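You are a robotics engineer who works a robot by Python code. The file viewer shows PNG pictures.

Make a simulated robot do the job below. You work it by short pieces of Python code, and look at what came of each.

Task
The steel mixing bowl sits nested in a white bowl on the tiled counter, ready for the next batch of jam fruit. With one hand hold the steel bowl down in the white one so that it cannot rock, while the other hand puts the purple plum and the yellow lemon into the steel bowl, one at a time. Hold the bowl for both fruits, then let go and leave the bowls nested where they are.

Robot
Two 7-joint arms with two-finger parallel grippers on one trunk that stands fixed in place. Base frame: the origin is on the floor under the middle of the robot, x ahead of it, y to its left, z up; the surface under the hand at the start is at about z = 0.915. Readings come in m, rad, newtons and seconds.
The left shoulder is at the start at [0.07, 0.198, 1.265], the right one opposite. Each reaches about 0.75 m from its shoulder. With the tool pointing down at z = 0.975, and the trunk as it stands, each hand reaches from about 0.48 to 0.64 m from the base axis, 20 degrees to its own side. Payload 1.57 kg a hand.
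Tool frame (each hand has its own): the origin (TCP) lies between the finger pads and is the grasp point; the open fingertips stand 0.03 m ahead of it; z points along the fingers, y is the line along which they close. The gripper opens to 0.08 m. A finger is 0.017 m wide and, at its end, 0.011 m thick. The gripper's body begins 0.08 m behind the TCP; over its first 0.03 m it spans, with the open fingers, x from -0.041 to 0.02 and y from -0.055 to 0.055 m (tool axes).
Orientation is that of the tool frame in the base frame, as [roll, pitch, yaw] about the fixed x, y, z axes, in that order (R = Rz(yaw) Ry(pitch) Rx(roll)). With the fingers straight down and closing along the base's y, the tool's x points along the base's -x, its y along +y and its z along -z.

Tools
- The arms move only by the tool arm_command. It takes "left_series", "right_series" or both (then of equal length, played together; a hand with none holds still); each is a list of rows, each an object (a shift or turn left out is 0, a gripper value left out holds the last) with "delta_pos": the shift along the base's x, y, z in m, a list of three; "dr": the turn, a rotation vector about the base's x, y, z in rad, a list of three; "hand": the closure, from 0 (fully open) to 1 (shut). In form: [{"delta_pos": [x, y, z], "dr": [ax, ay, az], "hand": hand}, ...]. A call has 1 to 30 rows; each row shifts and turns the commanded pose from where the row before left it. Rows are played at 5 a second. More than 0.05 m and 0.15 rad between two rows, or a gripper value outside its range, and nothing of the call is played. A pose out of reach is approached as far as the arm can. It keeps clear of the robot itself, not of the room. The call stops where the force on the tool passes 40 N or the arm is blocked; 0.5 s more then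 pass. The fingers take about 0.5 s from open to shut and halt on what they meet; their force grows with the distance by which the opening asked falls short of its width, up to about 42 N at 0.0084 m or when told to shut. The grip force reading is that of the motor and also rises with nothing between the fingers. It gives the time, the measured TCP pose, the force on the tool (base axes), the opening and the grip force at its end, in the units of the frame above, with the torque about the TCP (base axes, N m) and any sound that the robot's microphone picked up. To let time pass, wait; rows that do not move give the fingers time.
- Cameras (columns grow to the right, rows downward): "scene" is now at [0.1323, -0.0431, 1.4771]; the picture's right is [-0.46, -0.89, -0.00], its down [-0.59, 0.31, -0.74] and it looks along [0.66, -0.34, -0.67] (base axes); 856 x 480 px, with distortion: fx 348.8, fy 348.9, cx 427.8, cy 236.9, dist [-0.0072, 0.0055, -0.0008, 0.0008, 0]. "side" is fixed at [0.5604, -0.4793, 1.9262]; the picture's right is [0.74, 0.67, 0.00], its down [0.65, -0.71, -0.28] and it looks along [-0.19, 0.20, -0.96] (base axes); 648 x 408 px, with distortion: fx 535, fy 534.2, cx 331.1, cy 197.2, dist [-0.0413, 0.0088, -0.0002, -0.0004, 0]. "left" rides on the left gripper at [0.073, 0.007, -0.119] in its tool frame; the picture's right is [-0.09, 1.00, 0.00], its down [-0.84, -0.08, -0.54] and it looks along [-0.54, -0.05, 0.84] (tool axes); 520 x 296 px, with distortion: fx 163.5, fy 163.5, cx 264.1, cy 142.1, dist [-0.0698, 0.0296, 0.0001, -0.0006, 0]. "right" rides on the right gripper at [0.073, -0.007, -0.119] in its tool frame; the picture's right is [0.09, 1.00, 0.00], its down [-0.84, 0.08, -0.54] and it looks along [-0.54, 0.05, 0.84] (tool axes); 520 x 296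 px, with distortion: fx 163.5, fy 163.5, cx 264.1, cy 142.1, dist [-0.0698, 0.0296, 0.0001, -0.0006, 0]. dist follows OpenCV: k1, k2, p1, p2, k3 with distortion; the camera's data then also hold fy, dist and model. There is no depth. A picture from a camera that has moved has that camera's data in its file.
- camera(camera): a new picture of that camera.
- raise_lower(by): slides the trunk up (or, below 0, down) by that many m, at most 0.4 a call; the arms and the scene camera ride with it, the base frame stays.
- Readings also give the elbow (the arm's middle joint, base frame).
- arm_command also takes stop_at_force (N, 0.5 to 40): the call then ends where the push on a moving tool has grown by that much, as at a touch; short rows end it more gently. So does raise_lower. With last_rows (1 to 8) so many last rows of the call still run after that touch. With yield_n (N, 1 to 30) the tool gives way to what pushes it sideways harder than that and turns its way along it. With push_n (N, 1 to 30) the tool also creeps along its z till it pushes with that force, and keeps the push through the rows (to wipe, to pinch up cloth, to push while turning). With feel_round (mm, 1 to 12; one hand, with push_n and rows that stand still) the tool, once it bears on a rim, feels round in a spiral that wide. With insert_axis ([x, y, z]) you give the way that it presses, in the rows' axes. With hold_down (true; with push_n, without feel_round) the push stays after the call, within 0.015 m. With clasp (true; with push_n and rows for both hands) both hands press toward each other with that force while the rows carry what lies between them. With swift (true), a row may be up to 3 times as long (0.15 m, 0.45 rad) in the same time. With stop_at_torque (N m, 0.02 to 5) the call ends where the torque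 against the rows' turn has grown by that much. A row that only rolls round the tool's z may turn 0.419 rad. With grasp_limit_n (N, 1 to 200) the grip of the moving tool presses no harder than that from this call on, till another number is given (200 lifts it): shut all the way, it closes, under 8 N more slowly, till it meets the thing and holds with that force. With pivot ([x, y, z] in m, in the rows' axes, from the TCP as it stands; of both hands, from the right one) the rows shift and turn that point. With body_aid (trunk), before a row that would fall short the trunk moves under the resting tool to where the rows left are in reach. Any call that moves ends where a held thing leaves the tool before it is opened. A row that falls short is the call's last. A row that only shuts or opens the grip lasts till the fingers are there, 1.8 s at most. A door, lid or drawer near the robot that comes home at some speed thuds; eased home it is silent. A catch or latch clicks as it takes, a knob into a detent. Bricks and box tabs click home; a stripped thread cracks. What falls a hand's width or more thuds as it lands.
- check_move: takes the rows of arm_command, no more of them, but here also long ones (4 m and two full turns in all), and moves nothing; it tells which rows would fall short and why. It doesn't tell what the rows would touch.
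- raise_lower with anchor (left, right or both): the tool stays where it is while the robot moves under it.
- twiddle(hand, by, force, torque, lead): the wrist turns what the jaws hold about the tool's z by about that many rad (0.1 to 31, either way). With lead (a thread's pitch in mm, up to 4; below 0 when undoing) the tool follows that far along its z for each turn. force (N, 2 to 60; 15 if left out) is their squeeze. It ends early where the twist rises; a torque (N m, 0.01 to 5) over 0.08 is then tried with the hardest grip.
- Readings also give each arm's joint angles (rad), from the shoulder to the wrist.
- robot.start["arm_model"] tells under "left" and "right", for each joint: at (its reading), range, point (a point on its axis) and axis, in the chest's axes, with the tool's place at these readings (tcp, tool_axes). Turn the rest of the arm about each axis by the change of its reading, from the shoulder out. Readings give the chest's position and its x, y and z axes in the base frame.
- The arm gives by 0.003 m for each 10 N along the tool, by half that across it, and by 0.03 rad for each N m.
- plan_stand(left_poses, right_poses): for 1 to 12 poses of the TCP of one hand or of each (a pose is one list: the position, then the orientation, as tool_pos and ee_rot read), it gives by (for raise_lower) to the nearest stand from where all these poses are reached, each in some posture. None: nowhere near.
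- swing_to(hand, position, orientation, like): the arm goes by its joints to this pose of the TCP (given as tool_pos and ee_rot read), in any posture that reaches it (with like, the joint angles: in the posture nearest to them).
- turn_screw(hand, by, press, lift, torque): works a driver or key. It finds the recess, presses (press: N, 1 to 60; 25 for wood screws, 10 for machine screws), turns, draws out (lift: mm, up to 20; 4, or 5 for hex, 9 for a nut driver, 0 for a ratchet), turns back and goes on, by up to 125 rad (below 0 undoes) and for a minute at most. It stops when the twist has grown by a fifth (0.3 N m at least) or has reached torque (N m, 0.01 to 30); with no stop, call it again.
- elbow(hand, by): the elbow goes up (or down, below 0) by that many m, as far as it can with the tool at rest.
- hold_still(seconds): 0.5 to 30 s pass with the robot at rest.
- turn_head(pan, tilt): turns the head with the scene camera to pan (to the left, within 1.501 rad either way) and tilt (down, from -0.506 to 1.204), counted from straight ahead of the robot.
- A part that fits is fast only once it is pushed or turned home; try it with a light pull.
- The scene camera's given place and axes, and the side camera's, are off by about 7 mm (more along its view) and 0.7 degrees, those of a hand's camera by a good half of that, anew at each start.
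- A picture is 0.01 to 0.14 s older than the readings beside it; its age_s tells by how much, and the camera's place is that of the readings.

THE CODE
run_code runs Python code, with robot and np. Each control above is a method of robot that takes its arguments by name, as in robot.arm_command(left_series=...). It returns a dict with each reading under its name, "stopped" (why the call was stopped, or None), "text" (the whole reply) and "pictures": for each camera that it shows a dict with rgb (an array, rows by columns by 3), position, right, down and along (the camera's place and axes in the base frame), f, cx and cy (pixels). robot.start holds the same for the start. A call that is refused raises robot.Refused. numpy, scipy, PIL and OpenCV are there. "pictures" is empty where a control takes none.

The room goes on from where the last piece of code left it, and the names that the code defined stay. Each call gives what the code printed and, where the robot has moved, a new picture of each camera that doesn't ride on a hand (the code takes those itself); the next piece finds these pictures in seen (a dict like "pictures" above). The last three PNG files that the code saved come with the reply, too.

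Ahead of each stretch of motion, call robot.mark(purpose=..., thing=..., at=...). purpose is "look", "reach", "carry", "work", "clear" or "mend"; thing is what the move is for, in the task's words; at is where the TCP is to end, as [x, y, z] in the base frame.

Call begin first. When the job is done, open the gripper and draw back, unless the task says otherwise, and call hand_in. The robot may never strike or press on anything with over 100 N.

Request:
begin()

```text
The code runs in /workdir/runs/start0.
time_s: 0.0
left_tool_pos: [0.3848, -0.0706, 1.2394]
left_ee_rot: [3.141, -0.002, 3.141]
left_force: [0.6, -0.2, -0.4]
left_wrist_torque: [-0.02, 0.0, 0.0]
left_finger_gap: 0.0799
left_grasp_force: 0.1
left_joint angles: [2.059, 0.141, -1.429, 1.593, 2.066, -1.751, 1.532]
left_elbow: [0.2913, 0.2084, 1.3855]
right_tool_pos: [0.2551, -0.3624, 1.2663]
right_ee_rot: [-3.141, -0.002, -3.141]
right_force: [-0.3, 0.7, -0.9]
right_wrist_torque: [0.03, -0.04, 0.01]
right_finger_gap: 0.08
right_grasp_force: 0.1
right_joint angles: [0.929, 2.119, -0.213, 2.236, 2.351, -1.915, 0.485]
right_elbow: [-0.014, -0.4161, 1.3613]
trunk travel left (down, up): [-0.838, 0.102]
chest position: [0.0021, -0.0019, 1.2652]
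chest axes: [[1.0, -0.0002, -0.0017], [0.0002, 1.0, 0.0014], [0.0017, -0.0014, 1.0]]
head pan, tilt: [-0.475, 0.731]
at 0 s; pictures: scene, side
```

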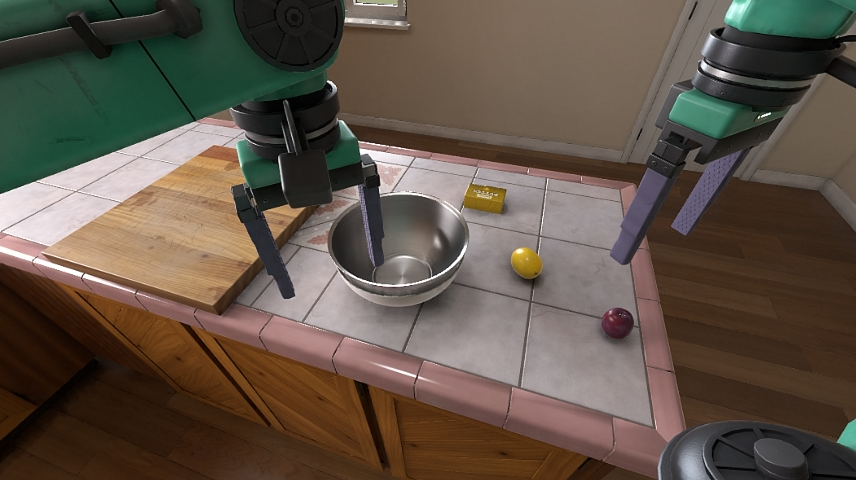

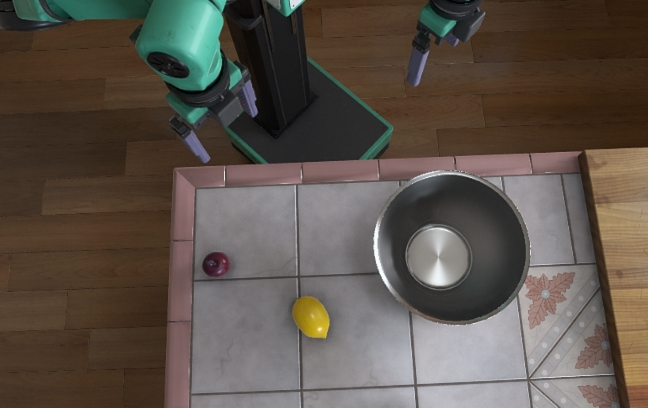

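```python
import cv2, json
from PIL import Image
S=robot.start
print(S.keys())
for k,v in S.items():
    if k not in('pictures','text'): print(k,v)
P=dict(S['pictures'])
for c in ['left','right']:
    r=robot.camera(camera=c); P[c]=r['pictures'][c]
for c,p in P.items():
    print(c,{k:v for k,v in p.items() if k!='rgb'})
def crop(p,x0,y0,x1,y1,s,name):
    im=Image.fromarray(np.asarray(p['rgb'],dtype=np.uint8)).crop((x0,y0,x1,y1)).resize(((x1-x0)*s,(y1-y0)*s),Image.BICUBIC); im.save(name); return im
crop(P['scene'],300,160,660,360,4,'a.png')
crop(P['side'],180,140,560,360,4,'b.png')
Image.fromarray(np.vstack([P['left']['rgb'],P['right']['rgb']]).astype(np.uint8)).resize((1040,1184),Image.BICUBIC).save('c.png')
```

```text
dict_keys(['stopped', 'text', 'time_s', 'left_tool_pos', 'left_ee_rot', 'left_force', 'left_wrist_torque', 'left_finger_gap', 'left_grasp_force', 'left_joint angles', 'left_elbow', 'right_tool_pos', 'right_ee_rot', 'right_force', 'right_wrist_torque', 'right_finger_gap', 'right_grasp_force', 'right_joint angles', 'right_elbow', 'trunk travel left (down, up)', 'chest position', 'chest axes', 'head pan, tilt', 'pictures', 'arm_model'])
stopped None
time_s 0.0
left_tool_pos [0.3848, -0.0706, 1.2394]
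left_ee_rot [3.141, -0.002, 3.141]
left_force [0.6, -0.2, -0.4]
left_wrist_torque [-0.02, 0.0, 0.0]
left_finger_gap 0.0799
left_grasp_force 0.1
left_joint angles [2.059, 0.141, -1.429, 1.593, 2.066, -1.751, 1.532]
left_elbow [0.2913, 0.2084, 1.3855]
right_tool_pos [0.2551, -0.3624, 1.2663]
right_ee_rot [-3.141, -0.002, -3.141]
right_force [-0.3, 0.7, -0.9]
right_wrist_torque [0.03, -0.04, 0.01]
right_finger_gap 0.08
right_grasp_force 0.1
right_joint angles [0.929, 2.119, -0.213, 2.236, 2.351, -1.915, 0.485]
right_elbow [-0.014, -0.4161, 1.3613]
trunk travel left (down, up) [-0.838, 0.102]
chest position [0.0021, -0.0019, 1.2652]
chest axes [[1.0, -0.0002, -0.0017], [0.0002, 1.0, 0.0014], [0.0017, -0.0014, 1.0]]
head pan, tilt [-0.475, 0.731]
arm_model {'left': {'at': [2.05879, 0.14085, -1.42977, 1.59296, 2.0663, -1.74987, 1.5331], 'range': [[-1.15192, 2.96706], [-0.40143, 2.56563], [-2.56563, 2.56563], [0.03491, 2.51327], [-2.86234, 2.86234], [-2.00713, 2.00713], [-3.00197, 3.00197]], 'point': [[0.0679, 0.1353, 0.0002], [0.0679, 0.2001, 0.0001], [0.1334, 0.2107, 0.035], [0.2878, 0.2081, 0.1217], [0.3155, 0.1217, 0.1512], [0.3801, -0.0667, 0.1863], [0.3802, -0.0668, 0.1313]], 'axis': [[0.0, -1.0, 0.0014], [-0.4703, 0.0012, 0.8825], [-0.8738, -0.141, -0.4655], [0.483, -0.1403, -0.8643], [-0.0371, 0.9829, -0.1804], [-0.9993, -0.0381, -0.0021], [-0.0022, 0.0022, 1.0]], 'slides': [False, False, False, False, False, False, False], 'tcp': [0.3805, -0.0671, -0.0237], 'tool_axes': [[-1.0, -0.0004, -0.0022], [-0.0004, 1.0, -0.0022], [0.0022, -0.0022, -1.0]]}, 'right': {'at': [0.92904, 2.11953, -0.21328, 2.23612, 2.35026, -1.91532, 0.4852], 'range': [[-1.15192, 2.96706], [-0.40143, 2.56563], [-2.56563, 2.56563], [0.03491, 2.51327], [-2.86234, 2.86234], [-2.00713, 2.00713], [-3.00197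, 3.00197]], 'point': [[0.0679, -0.1318, 0.0006], [0.0679, -0.1966, 0.0007], [0.0366, -0.2605, 0.0241], [-0.0164, -0.4127, 0.0976], [0.0629, -0.393, 0.147], [0.2509, -0.3584, 0.2129], [0.251, -0.3586, 0.1579]], 'axis': [[0.0, -1.0, 0.0014], [-0.5973, -0.0011, -0.802], [-0.4183, -0.8528, 0.3127], [-0.5424, 0.5107, 0.6671], [0.8314, 0.4403, 0.3389], [0.467, -0.8842, 0.003], [0.0024, -0.0021, -1.0]], 'slides': [False, False, False, False, False, False, False], 'tcp': [0.2514, -0.3589, 0.0029], 'tool_axes': [[-1.0, -0.0008, -0.0024], [-0.0008, 1.0, -0.0021], [0.0024, -0.0021, -1.0]]}}
scene {'position': array([ 0.1323, -0.0431,  1.4771]), 'right': array([-4.568e-01, -8.896e-01, -5.000e-04]), 'down': array([-0.595 ,  0.3059, -0.7433]), 'along': array([ 0.6613, -0.3392, -0.669 ]), 'f': 348.8, 'cx': 427.8, 'cy': 236.9, 'fy': 348.9, 'dist': array([-0.0072,  0.0055, -0.0008,  0.0008,  0.    ]), 'model': 'radial', 'age_s': 0.033}
right {'position': array([ 0.1826, -0.3708,  1.3849]), 'right': array([-9.320e-02,  9.956e-01,  4.000e-04]), 'down': array([0.8365, 0.0781, 0.5422]), 'along': array([ 0.5398,  0.0509, -0.8402]), 'f': 163.5, 'cx': 264.1, 'cy': 142.1, 'fy': 163.5, 'dist': array([-0.0698,  0.0296,  0.0001, -0.0006,  0.    ]), 'model': 'radial', 'age_s': 0.018}
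left {'position': array([ 0.3111, -0.0632,  1.3584]), 'right': array([ 9.270e-02,  9.957e-01, -1.000e-04]), 'down': array([ 0.8374, -0.078 ,  0.541 ]), 'along': array([ 0.5387, -0.0503, -0.841 ]), 'f': 163.5, 'cx': 264.1, 'cy': 142.1, 'fy': 163.5, 'dist': array([-0.0698,  0.0296,  0.0001, -0.0006,  0.    ]), 'model': 'radial', 'age_s': 0.045}
side {'position': array([ 0.5604, -0.4793,  1.9262]), 'right': array([0.7383, 0.6745, 0.    ]), 'down': array([ 0.6481, -0.7095, -0.2766]), 'along': array([-0.1866,  0.2042, -0.961 ]), 'f': 535.0, 'cx': 331.1, 'cy': 197.2, 'fy': 534.2, 'dist': array([-0.0413,  0.0088, -0.0002, -0.0004,  0.    ]), 'model': 'radial', 'age_s': 0.019}
at 0 s; pictures: a.png, b.png, c.png
```

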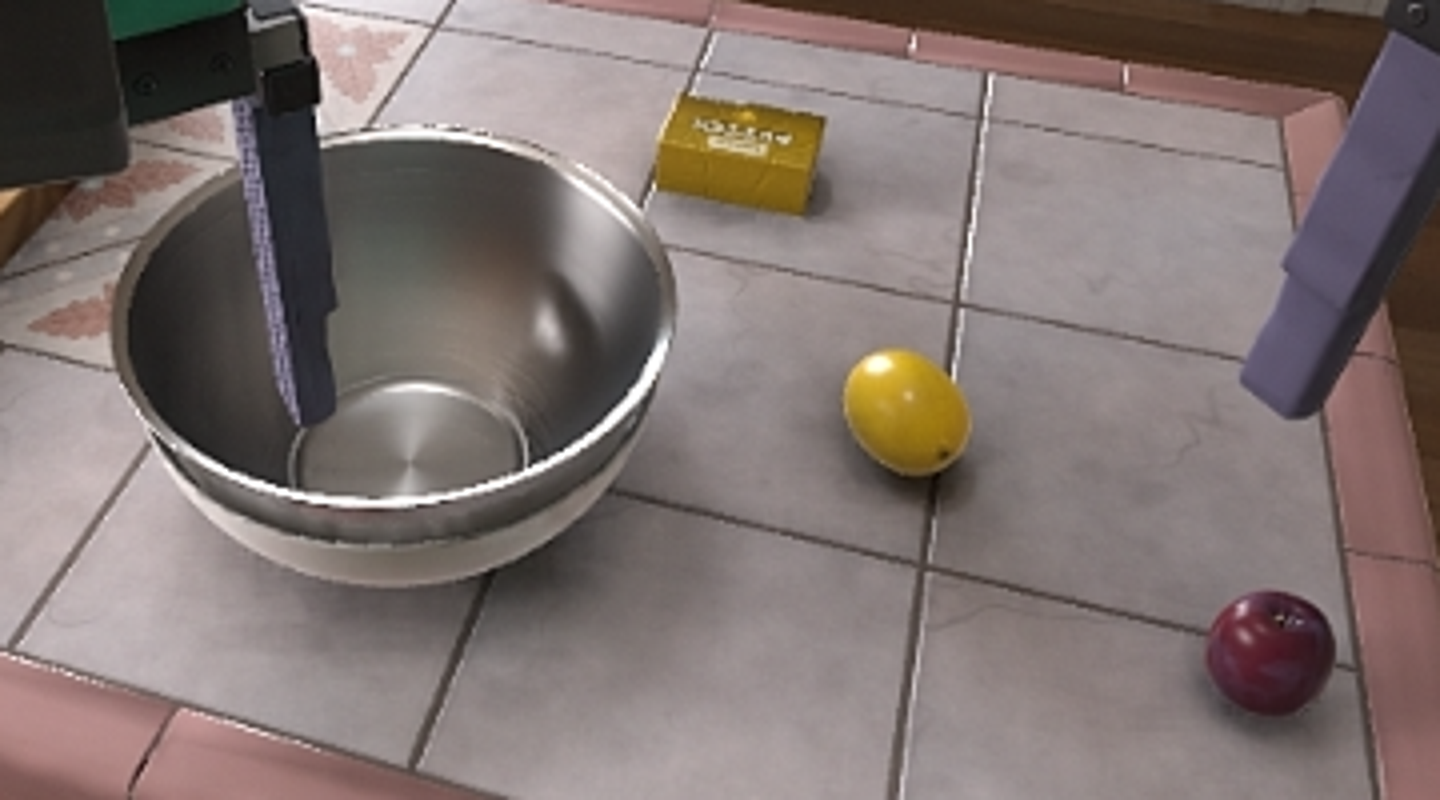

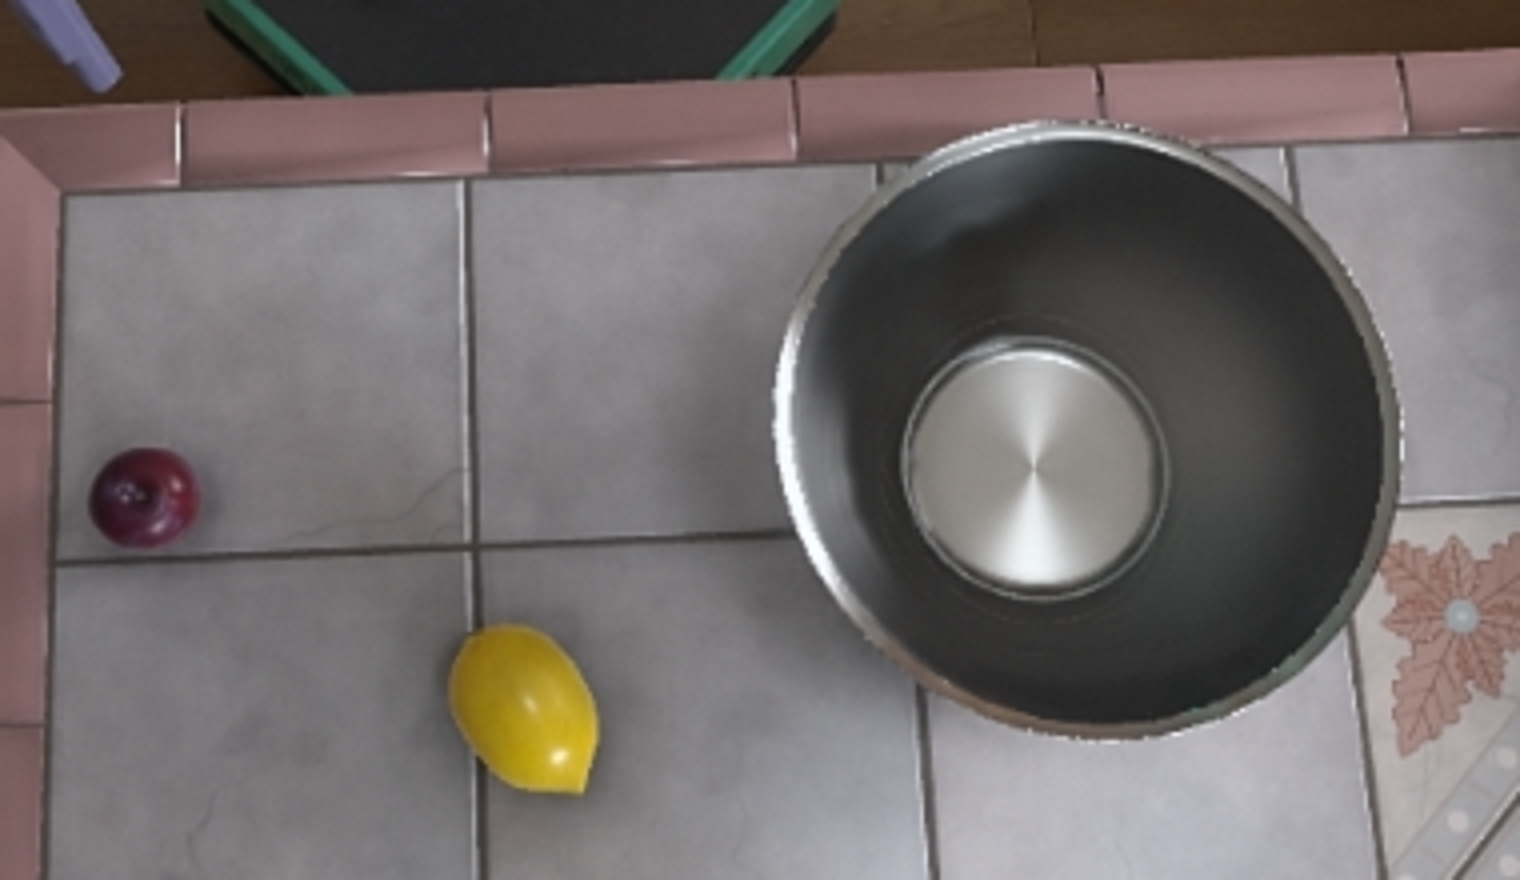

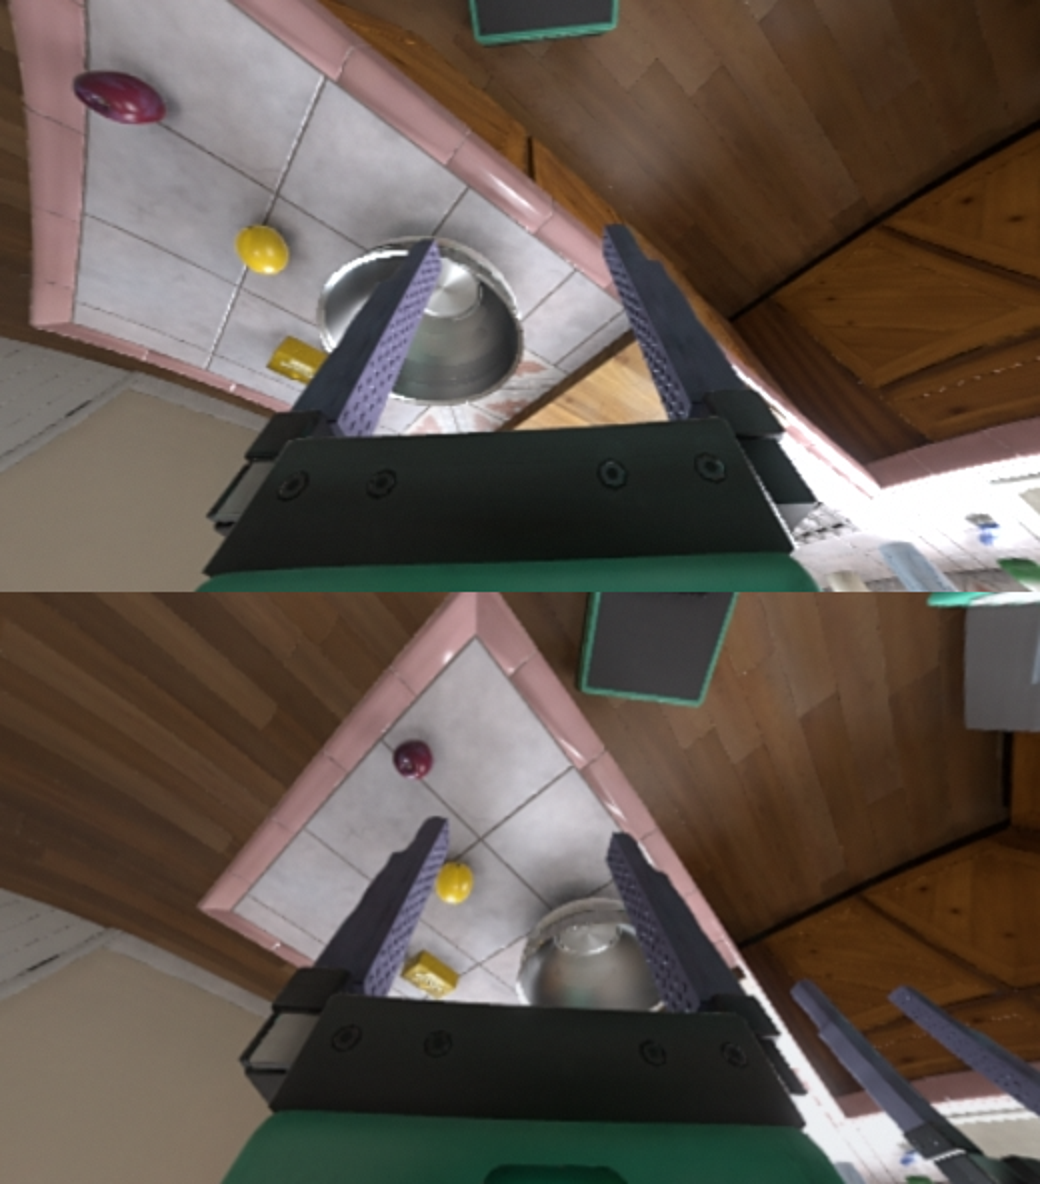

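```python
from scipy.spatial.transform import Rotation as Rot
from scipy.optimize import least_squares
np.set_printoptions(precision=4,suppress=True,linewidth=150)
def KK(p): return np.array([[p['f'],0,p['cx']],[0,p.get('fy',p['f']),p['cy']],[0,0,1.]])
def RR(p):
    M=np.array([p['right'],p['down'],p['along']],float); u,s,vt=np.linalg.svd(M); return u@vt
def ray(p,uv):
    n=cv2.undistortPointsIter(np.array(uv,float).reshape(-1,1,2),KK(p),np.array(p['dist'],float),None,None,(3,100,1e-10)).reshape(-1,2)
    d=np.c_[n,np.ones(len(n))]@RR(p); d/=np.linalg.norm(d,axis=1)[:,None]
    return d if np.ndim(uv)>1 else d[0]
def proj(p,X):
    Y=(np.array(X,float).reshape(-1,3)-p['position'])@RR(p).T
    uv=cv2.projectPoints(Y,np.zeros(3),np.zeros(3),KK(p),np.array(p['dist'],float))[0].reshape(-1,2)
    return uv if np.ndim(X)>1 else uv[0]
def onz(p,uv,z):
    d=ray(p,uv); o=np.array(p['position'])
    return o+d*((z-o[2])/d[...,2])[...,None]
def tri(obs):
    A=np.zeros((3,3));b=np.zeros(3)
    for p,uv in obs:
        d=ray(p,uv);M=np.eye(3)-np.outer(d,d);A+=M;b+=M@p['position']
    X=np.linalg.solve(A,b)
    return X,[np.round(proj(p,X)-uv,1) for p,uv in obs]
sc=lambda x,y:(300+(x+.5)/4-.5,160+(y+.5)/4-.5)
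sd=lambda x,y:(180+(x+.5)*(380/1492)-.5,140+(y+.5)/4-.5)
def blob(p,kind,roi=None):
    im=np.asarray(p['rgb'],np.uint8);h=cv2.cvtColor(im,cv2.COLOR_RGB2HSV)
    return h
crop(P['side'],160,140,440,408,4,'a.png')
crop(P['left'],20,0,340,220,4,'b.png')
crop(P['right'],90,0,380,220,4,'c.png')
for n,o in dict(plum=dict(scene=(617.5,323),side=(216,264.3),left=(60,48.5),right=(206,83.5)),lemon=dict(scene=(526.5,263),side=(311,317),left=(131,124.3),right=(227,145.5))).items():
    print(n,tri([(P[c],uv) for c,uv in o.items()]))
    for c,uv in o.items(): print(c,onz(P[c],uv,.94))
```

```text
plum (array([ 0.295 , -0.5104,  0.9483]), [array([ 2.4, -0. ]), array([-2.7, -1.8]), array([5.6, 4.6]), array([ 0.8, -0.2])])
scene [ 0.2994 -0.5138  0.94  ]
side [ 0.2988 -0.5096  0.94  ]
left [ 0.286  -0.5236  0.94  ]
right [ 0.2978 -0.5152  0.94  ]
lemon (array([ 0.4882, -0.4627,  0.945 ]), [array([1.6, 0.2]), array([-3.3, -1.6]), array([2.9, 2.7]), array([ 0.1, -0.3])])
scene [ 0.4936 -0.464   0.94  ]
side [ 0.4942 -0.4606  0.94  ]
left [ 0.4809 -0.4715  0.94  ]
right [ 0.4931 -0.4642  0.94  ]
at 0 s; pictures: a.png, b.png, c.png
```

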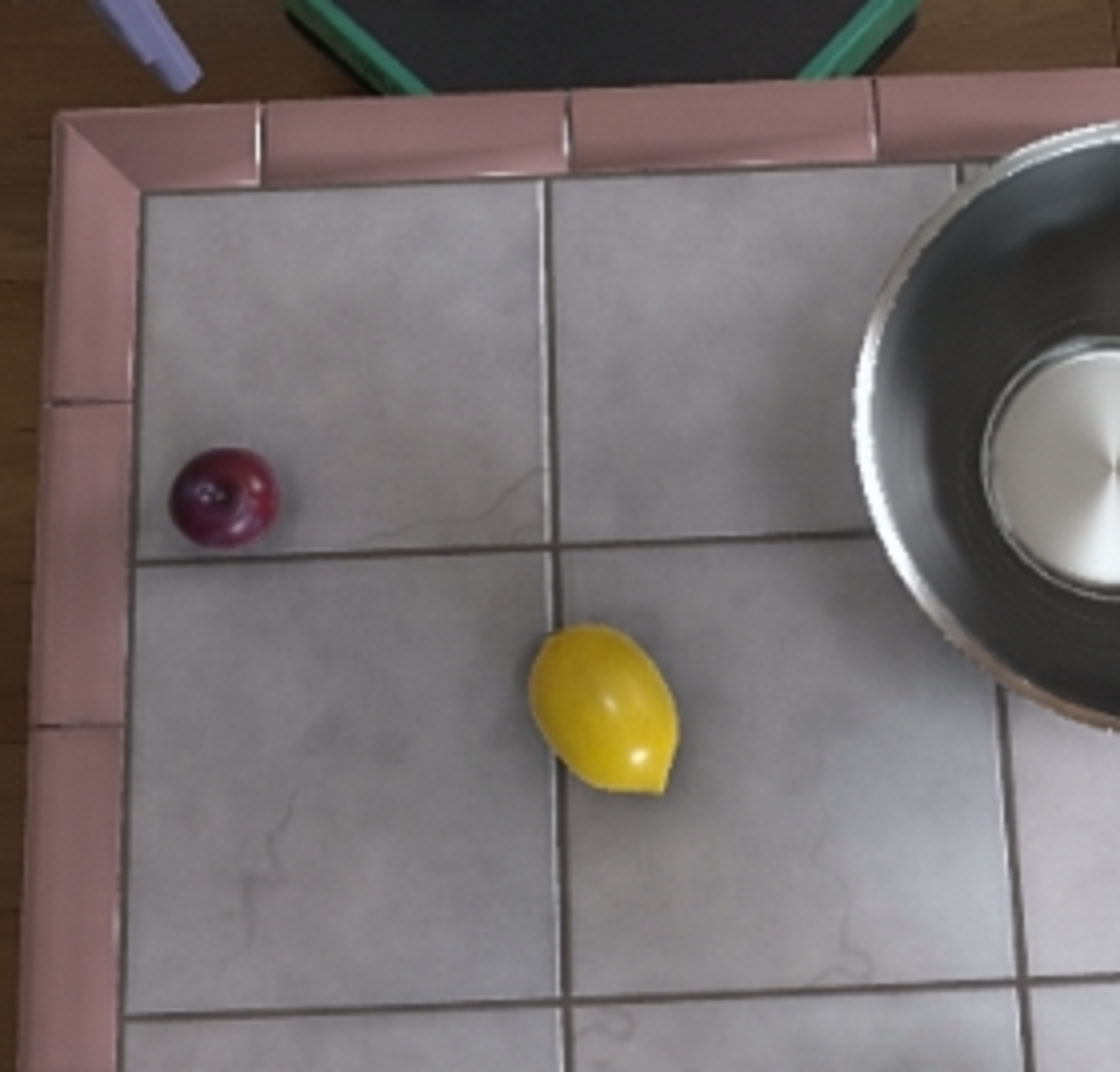

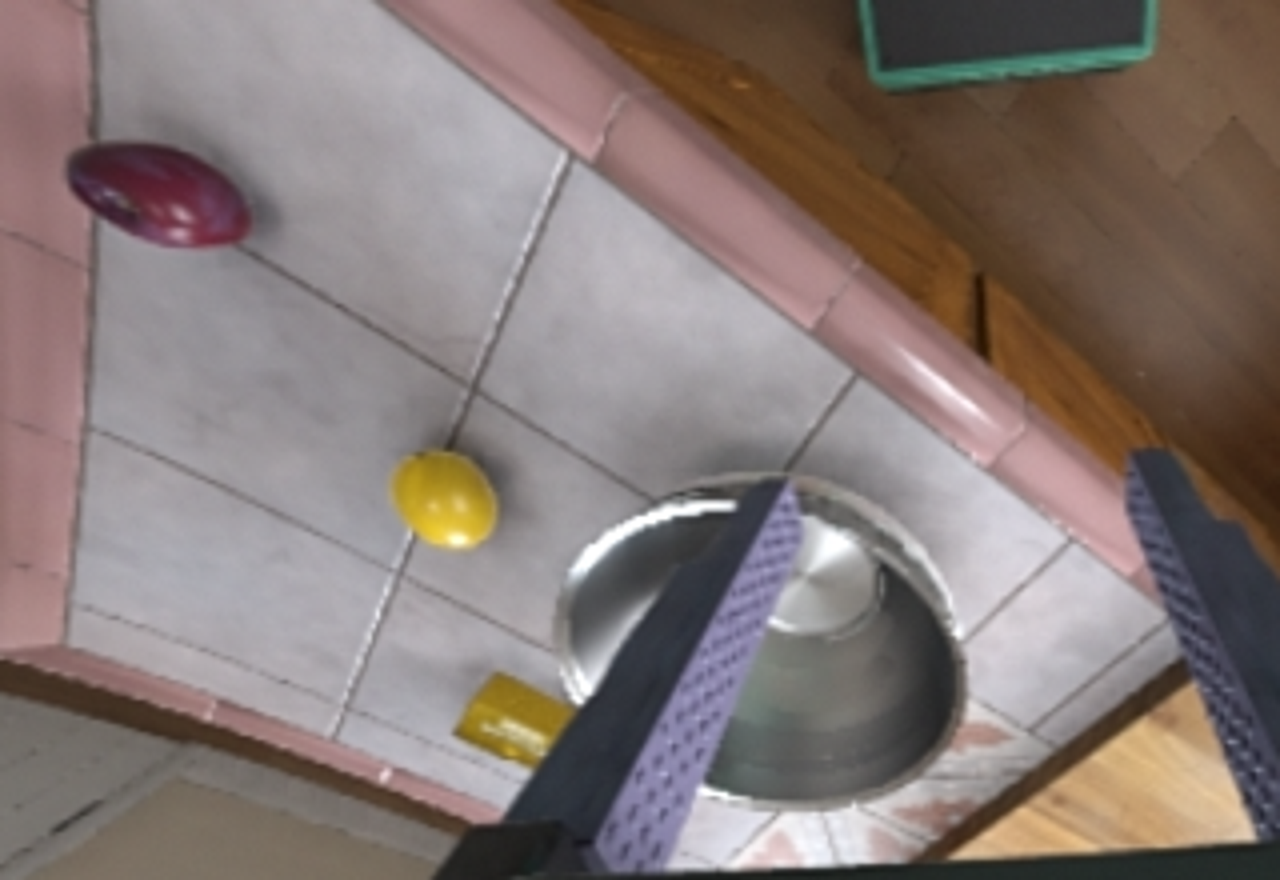

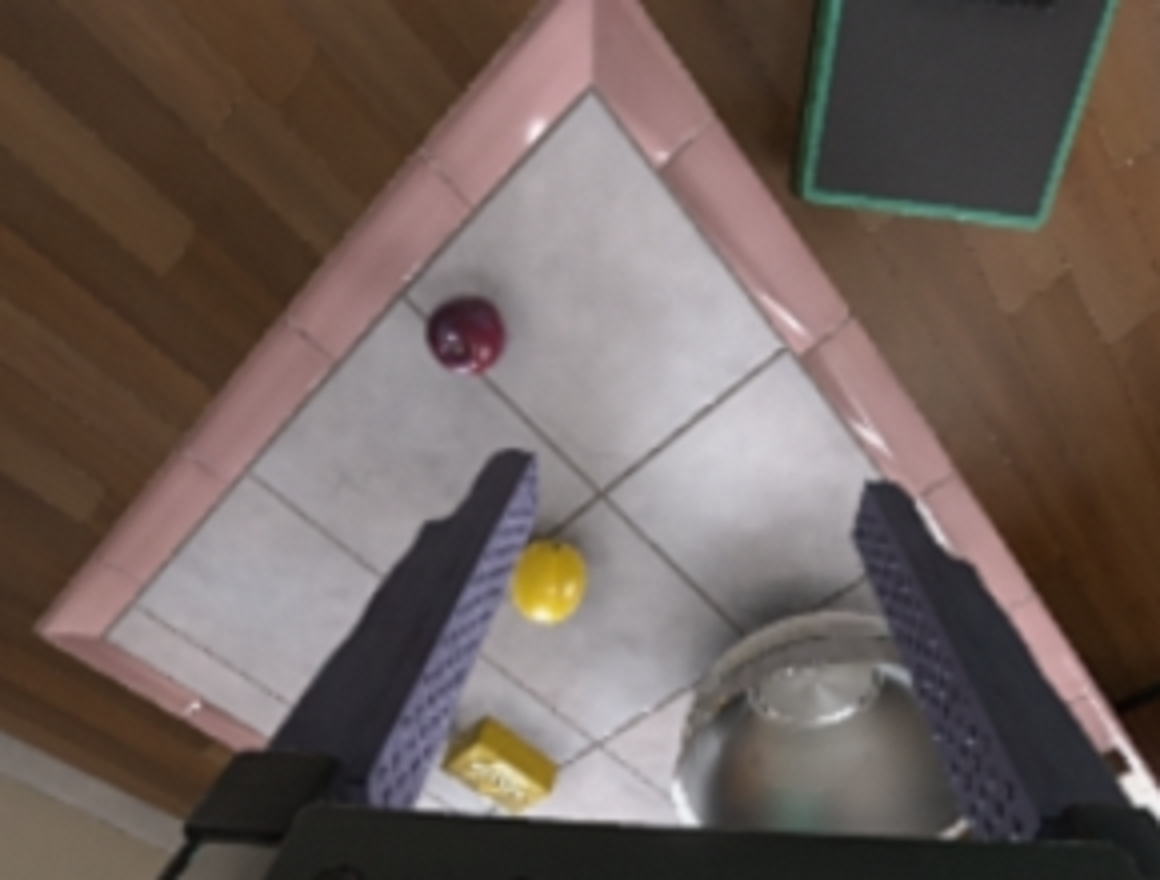

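```python
def mk(x0,y0,s=4): return lambda x,y:np.array((x0+(x+.5)/s-.5,y0+(y+.5)/s-.5))
sc=mk(300,160);sd=mk(160,140);lf=mk(20,0);rt=mk(90,0);sd0=mk(180,140)
C=dict(
A=dict(side=sd(557,546),scene=sc(924,567),left=lf(473,388),right=rt(601,494)),
B=dict(side=sd(547,179),left=lf(570,154),right=rt(785,348)),
C=dict(side=sd(143,194),right=rt(592,90)),
D=dict(side=sd(134,565),right=rt(405,295),scene=sc(1355,668)),
E=dict(side=sd(566,1001),scene=sc(957,303),left=lf(399,571)),
F=dict(side=sd(123,1017),left=lf(91,429),right=rt(251,474)),
G=dict(side=sd(1022,980),right=rt(597,745)),
H=dict(side=sd(958,163),left=lf(857,373),scene=sc(416,768)),
I=dict(scene=sc(983,118),left=lf(345,712)),
J=dict(scene=sc(1283,167),left=lf(73,605),right=rt(135,605)),
K=dict(scene=sc(12,650),left=lf(1072,540),side=sd0(1287,147)),
)
Fr=dict(plum=dict(scene=sc(1270,652),side=sd(225,497),left=lf(160,195),right=rt(466,335)),
lemon=dict(scene=sc(907,412),side=sd(604,708),left=lf(444,499),right=rt(549,582)),
bottom=dict(scene=sc(410,460),side=sd0(1035,468),left=lf(812,572)))
for k,o in {**C,**Fr}.items(): print(k,tri([(P[c],uv) for c,uv in o.items()]))
rimpx=dict(side=[sd0(*a) for a in [(773,420),(1403,440),(1080,121),(1110,741),(830,238),(865,640),(1330,235),(1335,635),(930,155),(1220,150),(980,716)]],
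 scene=[sc(*a) for a in [(110,330),(678,300),(410,126),(380,511),(170,207),(610,180),(180,455),(600,448),(520,140),(270,498),(500,495)]],
 left=[lf(*a) for a in [(556,630),(967,680),(820,810),(930,765),(920,562),(590,545)]])
cams=['scene','side','left','right']
def adj(p,x):
    q=dict(p);R=Rot.from_rotvec(x[3:]).as_matrix();q['position']=p['position']+x[:3]
    for k in('right','down','along'):q[k]=R@p[k]
    return q
def res(x,full=False):
    Q={c:adj(P[c],x[6*i:6*i+6]) for i,c in enumerate(cams)};r=[]
    for i,c in enumerate(cams):
        s=1 if i<2 else .6
        r+=list(x[6*i:6*i+3]/(.005*s))+list(x[6*i+3:6*i+6]/(.008*s))
    zt=x[24];r.append((zt-.915)/.003);j=25
    for k,o in C.items():
        X=np.r_[x[j:j+2],zt];j+=2
        for c,uv in o.items(): r+=list((proj(Q[c],X)-uv)/.5)
    out={}
    for k,o in Fr.items():
        X=x[j:j+3];j+=3;out[k]=X
        for c,uv in o.items(): r+=list((proj(Q[c],X)-uv)/.7)
    cx,cy,cz,R=x[j:j+4];out['rim']=x[j:j+4]
    for c,u in rimpx.items():
        X=onz(Q[c],np.array(u),cz);e=(np.hypot(X[:,0]-cx,X[:,1]-cy)-R);r+=list(e/.002)
        if full:print(c,e)
    if full: return Q,out,zt
    return np.array(r)
x0=np.r_[np.zeros(24),.915,np.concatenate([tri([(P[c],uv) for c,uv in o.items()])[0][:2] for o in C.values()]),np.concatenate([tri([(P[c],uv) for c,uv in o.items()])[0] for o in Fr.values()]),.56,-.2,1.03,.12]
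s=least_squares(res,x0);print(s.cost,len(s.fun));print(s.x[:24].reshape(4,6))
Q,out,zt=res(s.x,True);print(out,zt);camx=s.x[:24].reshape(4,6)
```

```text
A (array([ 0.4183, -0.4233,  0.9181]), [array([-3.4, -1. ]), array([1.9, 0.5]), array([2.6, 2.8]), array([0.7, 0. ])])
B (array([ 0.2908, -0.2963,  0.9209]), [array([-3.7, -0.6]), array([1.9, 3.3]), array([ 1.1, -0.2])])
C (array([ 0.1544, -0.4338,  0.9212]), [array([-0.9,  0.2]), array([0.7, 0.5])])
D (array([ 0.2821, -0.5623,  0.9159]), [array([-0.6, -0.1]), array([0.2, 0.8]), array([0.3, 0.7])])
E (array([ 0.5612, -0.5672,  0.9181]), [array([-2.9, -1.7]), array([1.9, 1.5]), array([2.4, 2.9])])
F (array([ 0.4213, -0.7045,  0.9206]), [array([-2., -2.]), array([3.4, 2.4]), array([-0.7, -0.7])])
G (array([ 0.7119, -0.4242,  0.9143]), [array([-1.1,  0.9]), array([0.6, 0.2])])
H (array([ 0.4351, -0.152 ,  0.9179]), [array([-3.3, -0.5]), array([2. , 2.4]), array([0.8, 0.4])])
I (array([ 0.667 , -0.6621,  0.9587]), [array([-0. ,  0.9]), array([-0.4,  0.6])])
J (array([ 0.5537, -0.8289,  0.9356]), [array([2.2, 1.4]), array([0.1, 1.7]), array([1.1, 0.1])])
K (array([ 0.5828, -0.007 ,  0.9112]), [array([0.8, 0.5]), array([2. , 1.6]), array([-3.1,  1. ])])
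plum (array([ 0.2948, -0.5097,  0.9494]), [array([2.8, 0.2]), array([-2.5, -1.8]), array([5.6, 4.6]), array([ 0.8, -0. ])])
lemon (array([ 0.4876, -0.4627,  0.9458]), [array([2. , 0.5]), array([-3.2, -1.5]), array([3. , 2.6]), array([0.2, 0. ])])
bottom (array([ 0.5901, -0.2192,  0.9247]), [array([0.8, 2.4]), array([-3. , -0.4]), array([1.2, 3. ])])
27.942040660654204 137
[[ 0.0003 -0.0027  0.0021  0.0026  0.0084 -0.0033]
 [-0.0038 -0.0012 -0.0043 -0.0029  0.0022  0.0036]
 [ 0.0034  0.0015 -0.0006  0.0033 -0.0049  0.0031]
 [-0.0022 -0.0001  0.0024 -0.0006  0.0047 -0.0002]]
side [ 0.0001 -0.0012 -0.0015 -0.0002 -0.0004  0.0011  0.0017 -0.0013 -0.0014  0.0014  0.0002]
scene [-0.0006 -0.0018  0.0004 -0.0005  0.0012  0.0017  0.      0.0008  0.0007  0.0003  0.0004]
left [-0.0011 -0.0029  0.001  -0.002   0.0049 -0.0011]
{'plum': array([ 0.2932, -0.514 ,  0.9436]), 'lemon': array([ 0.4871, -0.4652,  0.9415]), 'bottom': array([ 0.588 , -0.221 ,  0.9251]), 'rim': array([ 0.5872, -0.2214,  1.0473,  0.1317])} 0.9140072974398168
at 0 s; pictures: none, as the robot has not moved
```

```python
from PIL import ImageDraw
BC=np.array([.5874,-.2213])
def avgpic(c,n=6):
    ps=[robot.camera(camera=c)['pictures'][c] for _ in range(n)]
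    p=dict(ps[-1]);p['rgb']=np.mean([q['rgb'] for q in ps],0).round().astype(np.uint8);return p
def circ(c,r,z,n=120):
    a=np.linspace(0,2*np.pi,n);return np.c_[c[0]+r*np.cos(a),c[1]+r*np.sin(a),np.full(n,z)]
def over(p,box,s,name,curves=(),gam=1):
    x0,y0,x1,y1=box
    q=dict(p);q['rgb']=(255*(np.asarray(p['rgb'])/255.)**gam).astype(np.uint8)
    im=crop(q,x0,y0,x1,y1,s,name);d=ImageDraw.Draw(im)
    for X,col in curves:
        uv=(proj(p,np.atleast_2d(X))+.5-[x0,y0])*s-.5
        for u,v in uv:d.ellipse([u-1.5,v-1.5,u+1.5,v+1.5],fill=col)
    im.save(name)
ps=adj(avgpic('scene'),camx[0]); pr=adj(avgpic('right'),camx[3]); pd=adj(avgpic('side'),camx[1])
over(ps,(320,180,480,315),8,'a.png',[(circ(BC,.1317,1.0473),'red'),(circ(BC,.06,.925),'lime')],.8)
over(pr,(245,135,345,215),10,'b.png',[(circ(BC,.1317,1.0473),'red'),(circ(BC,.06,.925),'lime')],.8)
h=cv2.cvtColor(pd['rgb'],cv2.COLOR_RGB2HSV)
for n,box in dict(plum=(198,246,236,282),lemon=(286,290,336,345)).items():
    m=np.zeros(h.shape[:2],np.uint8);x0,y0,x1,y1=box;m[y0:y1,x0:x1]=h[y0:y1,x0:x1,1]>(90 if n=='plum' else 130)
    cs=max(cv2.findContours(m,cv2.RETR_EXTERNAL,cv2.CHAIN_APPROX_NONE)[0],key=len)[:,0].astype(float)
    X=onz(pd,cs,.942);print(n,cv2.fitEllipse((X[:,:2]*1000).astype(np.float32)))
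print(onz(pd,sd(555,630),.942),onz(pd,sd(665,793),.942))
```

```text
plum ((295.2751770019531, -513.6465454101562), (41.6731071472168, 44.51782989501953), 159.261962890625)
lemon ((487.9139404296875, -465.0367431640625), (54.747344970703125, 79.00576782226562), 76.58850860595703)
[ 0.4475 -0.4548  0.942 ] [ 0.533  -0.4738  0.942 ]
at 0 s; pictures: a.png, b.png
```

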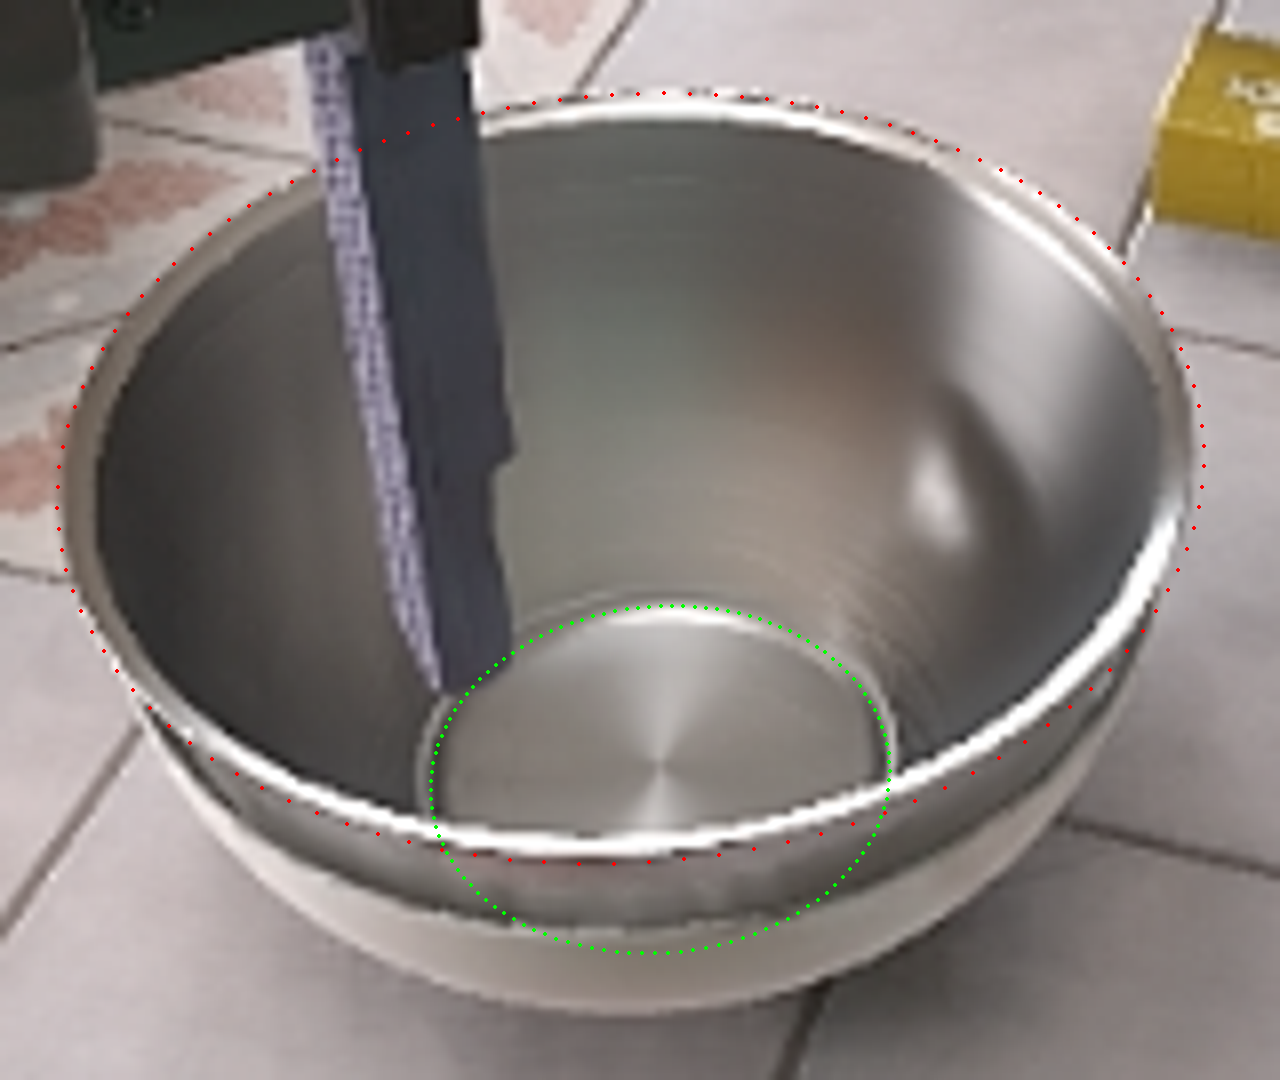

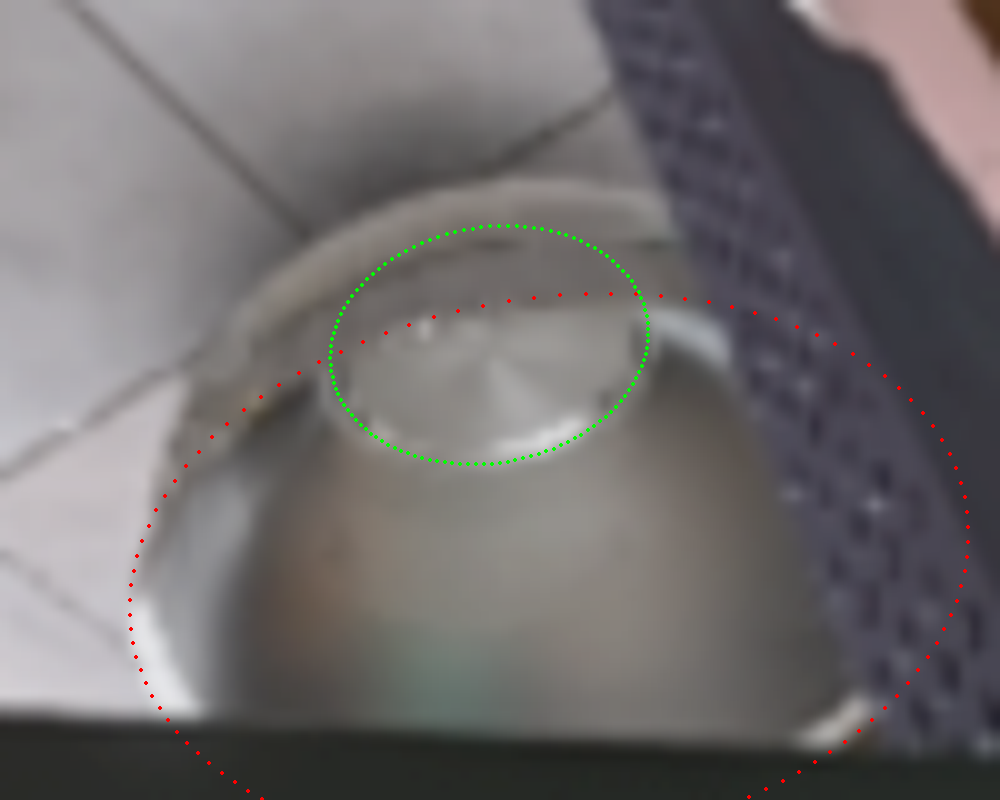

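```python
m8=mk(320,180,8)
def fitc(p,u,c=BC):
    f=lambda x:np.linalg.norm(onz(p,np.array(u),x[1])[:,:2]-c,axis=1)-x[0]
    s=least_squares(f,[.12,1.0]);return s.x,s.fun
print('white/steel',fitc(ps,[m8(*a) for a in [(150,715),(250,833),(400,895),(600,928),(800,905),(1000,812),(1100,715),(1135,650)]]))
print('white sil',fitc(ps,[m8(*a) for a in [(300,908),(450,986),(630,1015),(850,975),(1000,883)]]))
print('inner',np.linalg.norm(onz(ps,np.array([m8(*a) for a in [(97,490),(1162,430),(660,120),(620,832)]]),1.046)[:,:2]-BC,axis=1))
AM=S['arm_model'];CH=np.array(S['chest position']);CA=np.array(S['chest axes'])
def fk(h,q,ch=CH):
    m=AM[h];R=np.eye(3);t=np.zeros(3);pts=[]
    for i in range(7):
        p=np.array(m['point'][i]);a=np.array(m['axis'][i]);pts.append(R@p+t)
        Ri=Rot.from_rotvec(a/np.linalg.norm(a)*(q[i]-m['at'][i])).as_matrix()
        t=R@(p-Ri@p)+t;R=R@Ri
    return CA.T@(R@np.array(m['tcp'])+t)+ch,CA.T@R@np.array(m['tool_axes']).T,np.array(pts)@CA+ch
R0=np.diag([-1.,1,-1])
def Rz(d):return Rot.from_euler('z',d,degrees=True).as_matrix()
def Rx(d):return Rot.from_euler('x',d,degrees=True).as_matrix()
def Ry(d):return Rot.from_euler('y',d,degrees=True).as_matrix()
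last=S
def pose(h,r=None):
    r=r or last;return np.array(r[h+'_tool_pos']),Rot.from_euler('xyz',r[h+'_ee_rot']).as_matrix()
def rows_of(start,wps):
    rows=[];p,R=start
    for w in wps:
        row=dict(delta_pos=[float(v) for v in np.array(w[0])-p],dr=[float(v) for v in Rot.from_matrix(w[1]@R.T).as_rotvec()])
        if len(w)>2 and w[2] is not None:row['hand']=float(w[2])
        rows.append(row);p,R=np.array(w[0]),w[1]
    return rows
def holdpose(ang,tilt,depth=.018,r=.1275,z=1.047):
    R=Rz(ang-90)@Rx(-tilt)@R0
    u=np.array([np.cos(np.radians(ang)),np.sin(np.radians(ang)),0])
    return np.r_[BC,z]+r*u+R[:,2]*(depth-.03),R
for ang in(90,105,120,135):
    p,R=holdpose(ang,12)
    print(ang,p,R[:,2],robot.check_move(left_series=rows_of(pose('left'),[(p-R[:,2]*.06,R),(p,R)]))['text'])
PL=np.array([.294,-.514,.949]);LE=np.array([.4875,-.465,.949])
for yaw in(0,-13,-40):
    R=Rz(yaw)@R0;R2=Rz(-13)@R0
    print(yaw,robot.check_move(right_series=rows_of(pose('right'),[(PL+[0,0,.1],R),(PL,R),(PL+[0,0,.16],R),(np.r_[BC,1.11],R),(np.r_[BC+[.03,0],.96],Ry(-8)@R),(np.r_[BC,1.11],R),(LE+[0,0,.15],R2),(LE,R2),(LE+[0,0,.15],R2),(np.r_[BC,1.11],R),(np.r_[BC-[.03,0],.96],R)]))['text'])
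```

```text
white/steel (array([0.124 , 1.0168]), array([ 0.0001,  0.0017, -0.0007, -0.0003,  0.0002, -0.0001, -0.0002, -0.0007]))
white sil (array([0.113, 0.972]), array([-0.0003, -0.0008, -0.0001,  0.0006,  0.0006]))
inner [0.1231 0.1225 0.1213 0.1225]
90 [ 0.5874 -0.0913  1.0587] [ 0.     -0.2079 -0.9781] left hand would fall short: row 1, 2 (row 1: the arm is stretched; short by 0.029 m and 0.017 rad; no clear posture reaches the last pose from here; it does with the tool turned by [0.0, -0.506, 0.105] rad about the base axes; with body_aid the robot looks for a place from which the rows are in reach)
105 [ 0.5538 -0.0957  1.0587] [ 0.0538 -0.2008 -0.9781] every row is in reach
120 [ 0.5224 -0.1087  1.0587] [ 0.104  -0.1801 -0.9781] every row is in reach
135 [ 0.4955 -0.1294  1.0587] [ 0.147  -0.147  -0.9781] every row is in reach
0 every row is in reach
-13 every row is in reach
-40 every row is in reach
at 0 s; pictures: scene, side
```

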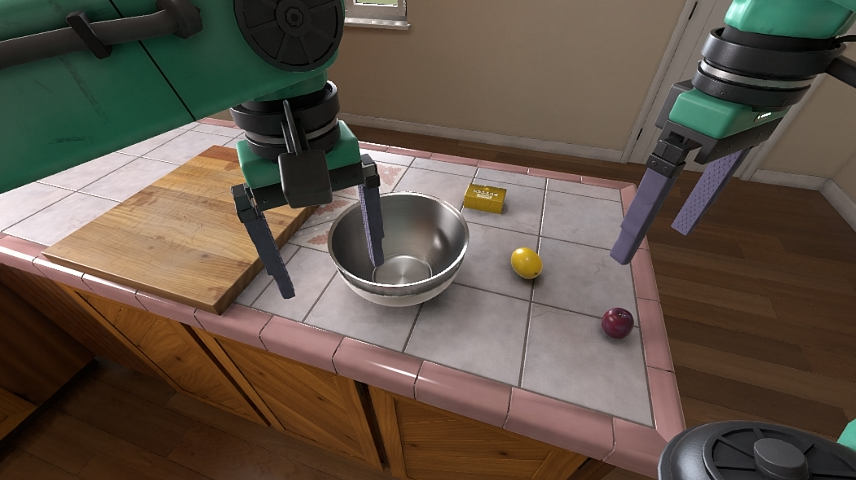

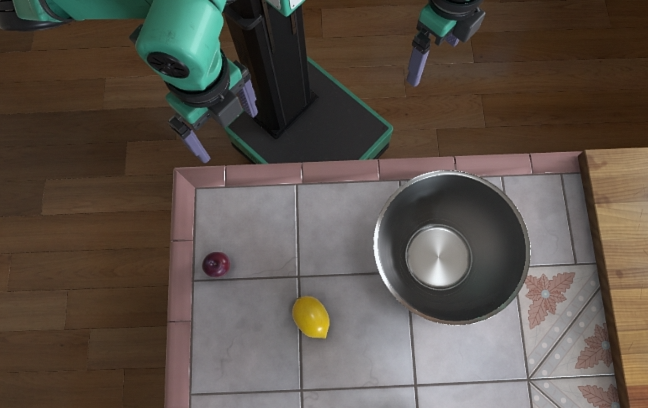

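```python
from scipy.spatial.transform import Slerp
from math import comb
def bez(cp,n=400):
    cp=np.array(cp,float);k=len(cp)-1;t=np.linspace(0,1,n)[:,None]
    return sum(comb(k,i)*t**i*(1-t)**(k-i)*cp[i] for i in range(k+1))
def timed(X,Ra,Rb,n,h0=None,h1=None,rspan=(0,1),ramp=.3):
    L=np.r_[0,np.cumsum(np.linalg.norm(np.diff(X,axis=0),axis=1))]
    t=(np.arange(n)+.5)/n;v=np.minimum(1,np.minimum(t,1-t)/ramp);v=np.sin(v*np.pi/2);u=np.cumsum(v)/v.sum()
    sl=Slerp([0,1],Rot.from_matrix([Ra,Rb]));w=[]
    for s in u:
        p=np.array([np.interp(s*L[-1],L,X[:,i]) for i in range(3)])
        a=float(np.clip((s-rspan[0])/(rspan[1]-rspan[0]),0,1))
        w.append((p,sl(a).as_matrix(),None if h1 is None else (h1 if h0 is None or s>.3 else h0)))
    return w
def show(r):
    print('stopped',r['stopped'],'t',r['time_s'],'chest',r.get('chest position'))
    for h in('left','right'):print(h,*[r.get(h+'_'+k) for k in('tool_pos','ee_rot','force','wrist_torque','finger_gap','grasp_force','elbow')])
def go(h,wps,**kw):
    global last
    last=robot.arm_command(**{h+'_series':rows_of(pose(h),wps)},**kw);show(last);return last
ANG,TILT=113,10
hp,hR=holdpose(ANG,TILT,r=.127)
R1=Rz(-13)@R0
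rw=[(PL+[0,0,.1],R1),(PL,R1),(PL+[0,0,.16],R1),(np.r_[BC+[.02,-.012],1.11],R1),(np.r_[BC+[.03,-.012],.96],Ry(-6)@R1),(np.r_[BC+[.02,-.012],1.11],R1),(LE+[0,0,.15],R1),(LE,R1),(LE+[0,0,.15],R1),(np.r_[BC-[.025,0],1.11],R1),(np.r_[BC-[.03,0],.96],R1)]
lw=[(hp-hR[:,2]*.06,hR)]+[(hp,hR)]*(len(rw)-1)
t=robot.check_move(left_series=rows_of(pose('left'),lw),right_series=rows_of(pose('right'),rw))['text'];print(t)
if 'every row' in t and 'short' not in t:
    p0,Ra=pose('left');pre=hp-hR[:,2]*.045
    w=timed(bez([p0,p0+(pre-p0)*[.6,.6,.1],pre-hR[:,2]*.06,pre]),Ra,hR,9,0,.5,rspan=(0,.9))
    t=robot.check_move(left_series=rows_of(pose('left'),w))['text'];print(t)
    if 'short' not in t:
        robot.mark(purpose='reach',thing='steel mixing bowl',at=[float(v) for v in hp])
        go('left',w)
        pl=adj(avgpic('left'),camx[2]*0)
        over(pl,(60,0,420,240),4,'a.png',[(circ(BC,.131,1.046),'red'),(circ(BC,.1225,1.046),'cyan'),(circ(BC,.06,.925),'lime')],.8)
```

```text
every row is in reach
every row is in reach
stopped None t 3.0 chest [0.0028, -0.0017, 1.2652]
left [0.5317, -0.0932, 1.1033] [-2.968, 0.007, -2.74] [0.3, 0.5, -0.2] [0.02, -0.02, 0.01] 0.0396 0.0 [0.3167, 0.1615, 1.3063]
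right [0.255, -0.3622, 1.2664] [3.141, -0.002, -3.141] [0.5, 0.5, 0.3] [-0.04, -0.06, -0.02] 0.08 0.0 [-0.0154, -0.4134, 1.3623]
at 3 s; pictures: scene, side, a.png
```

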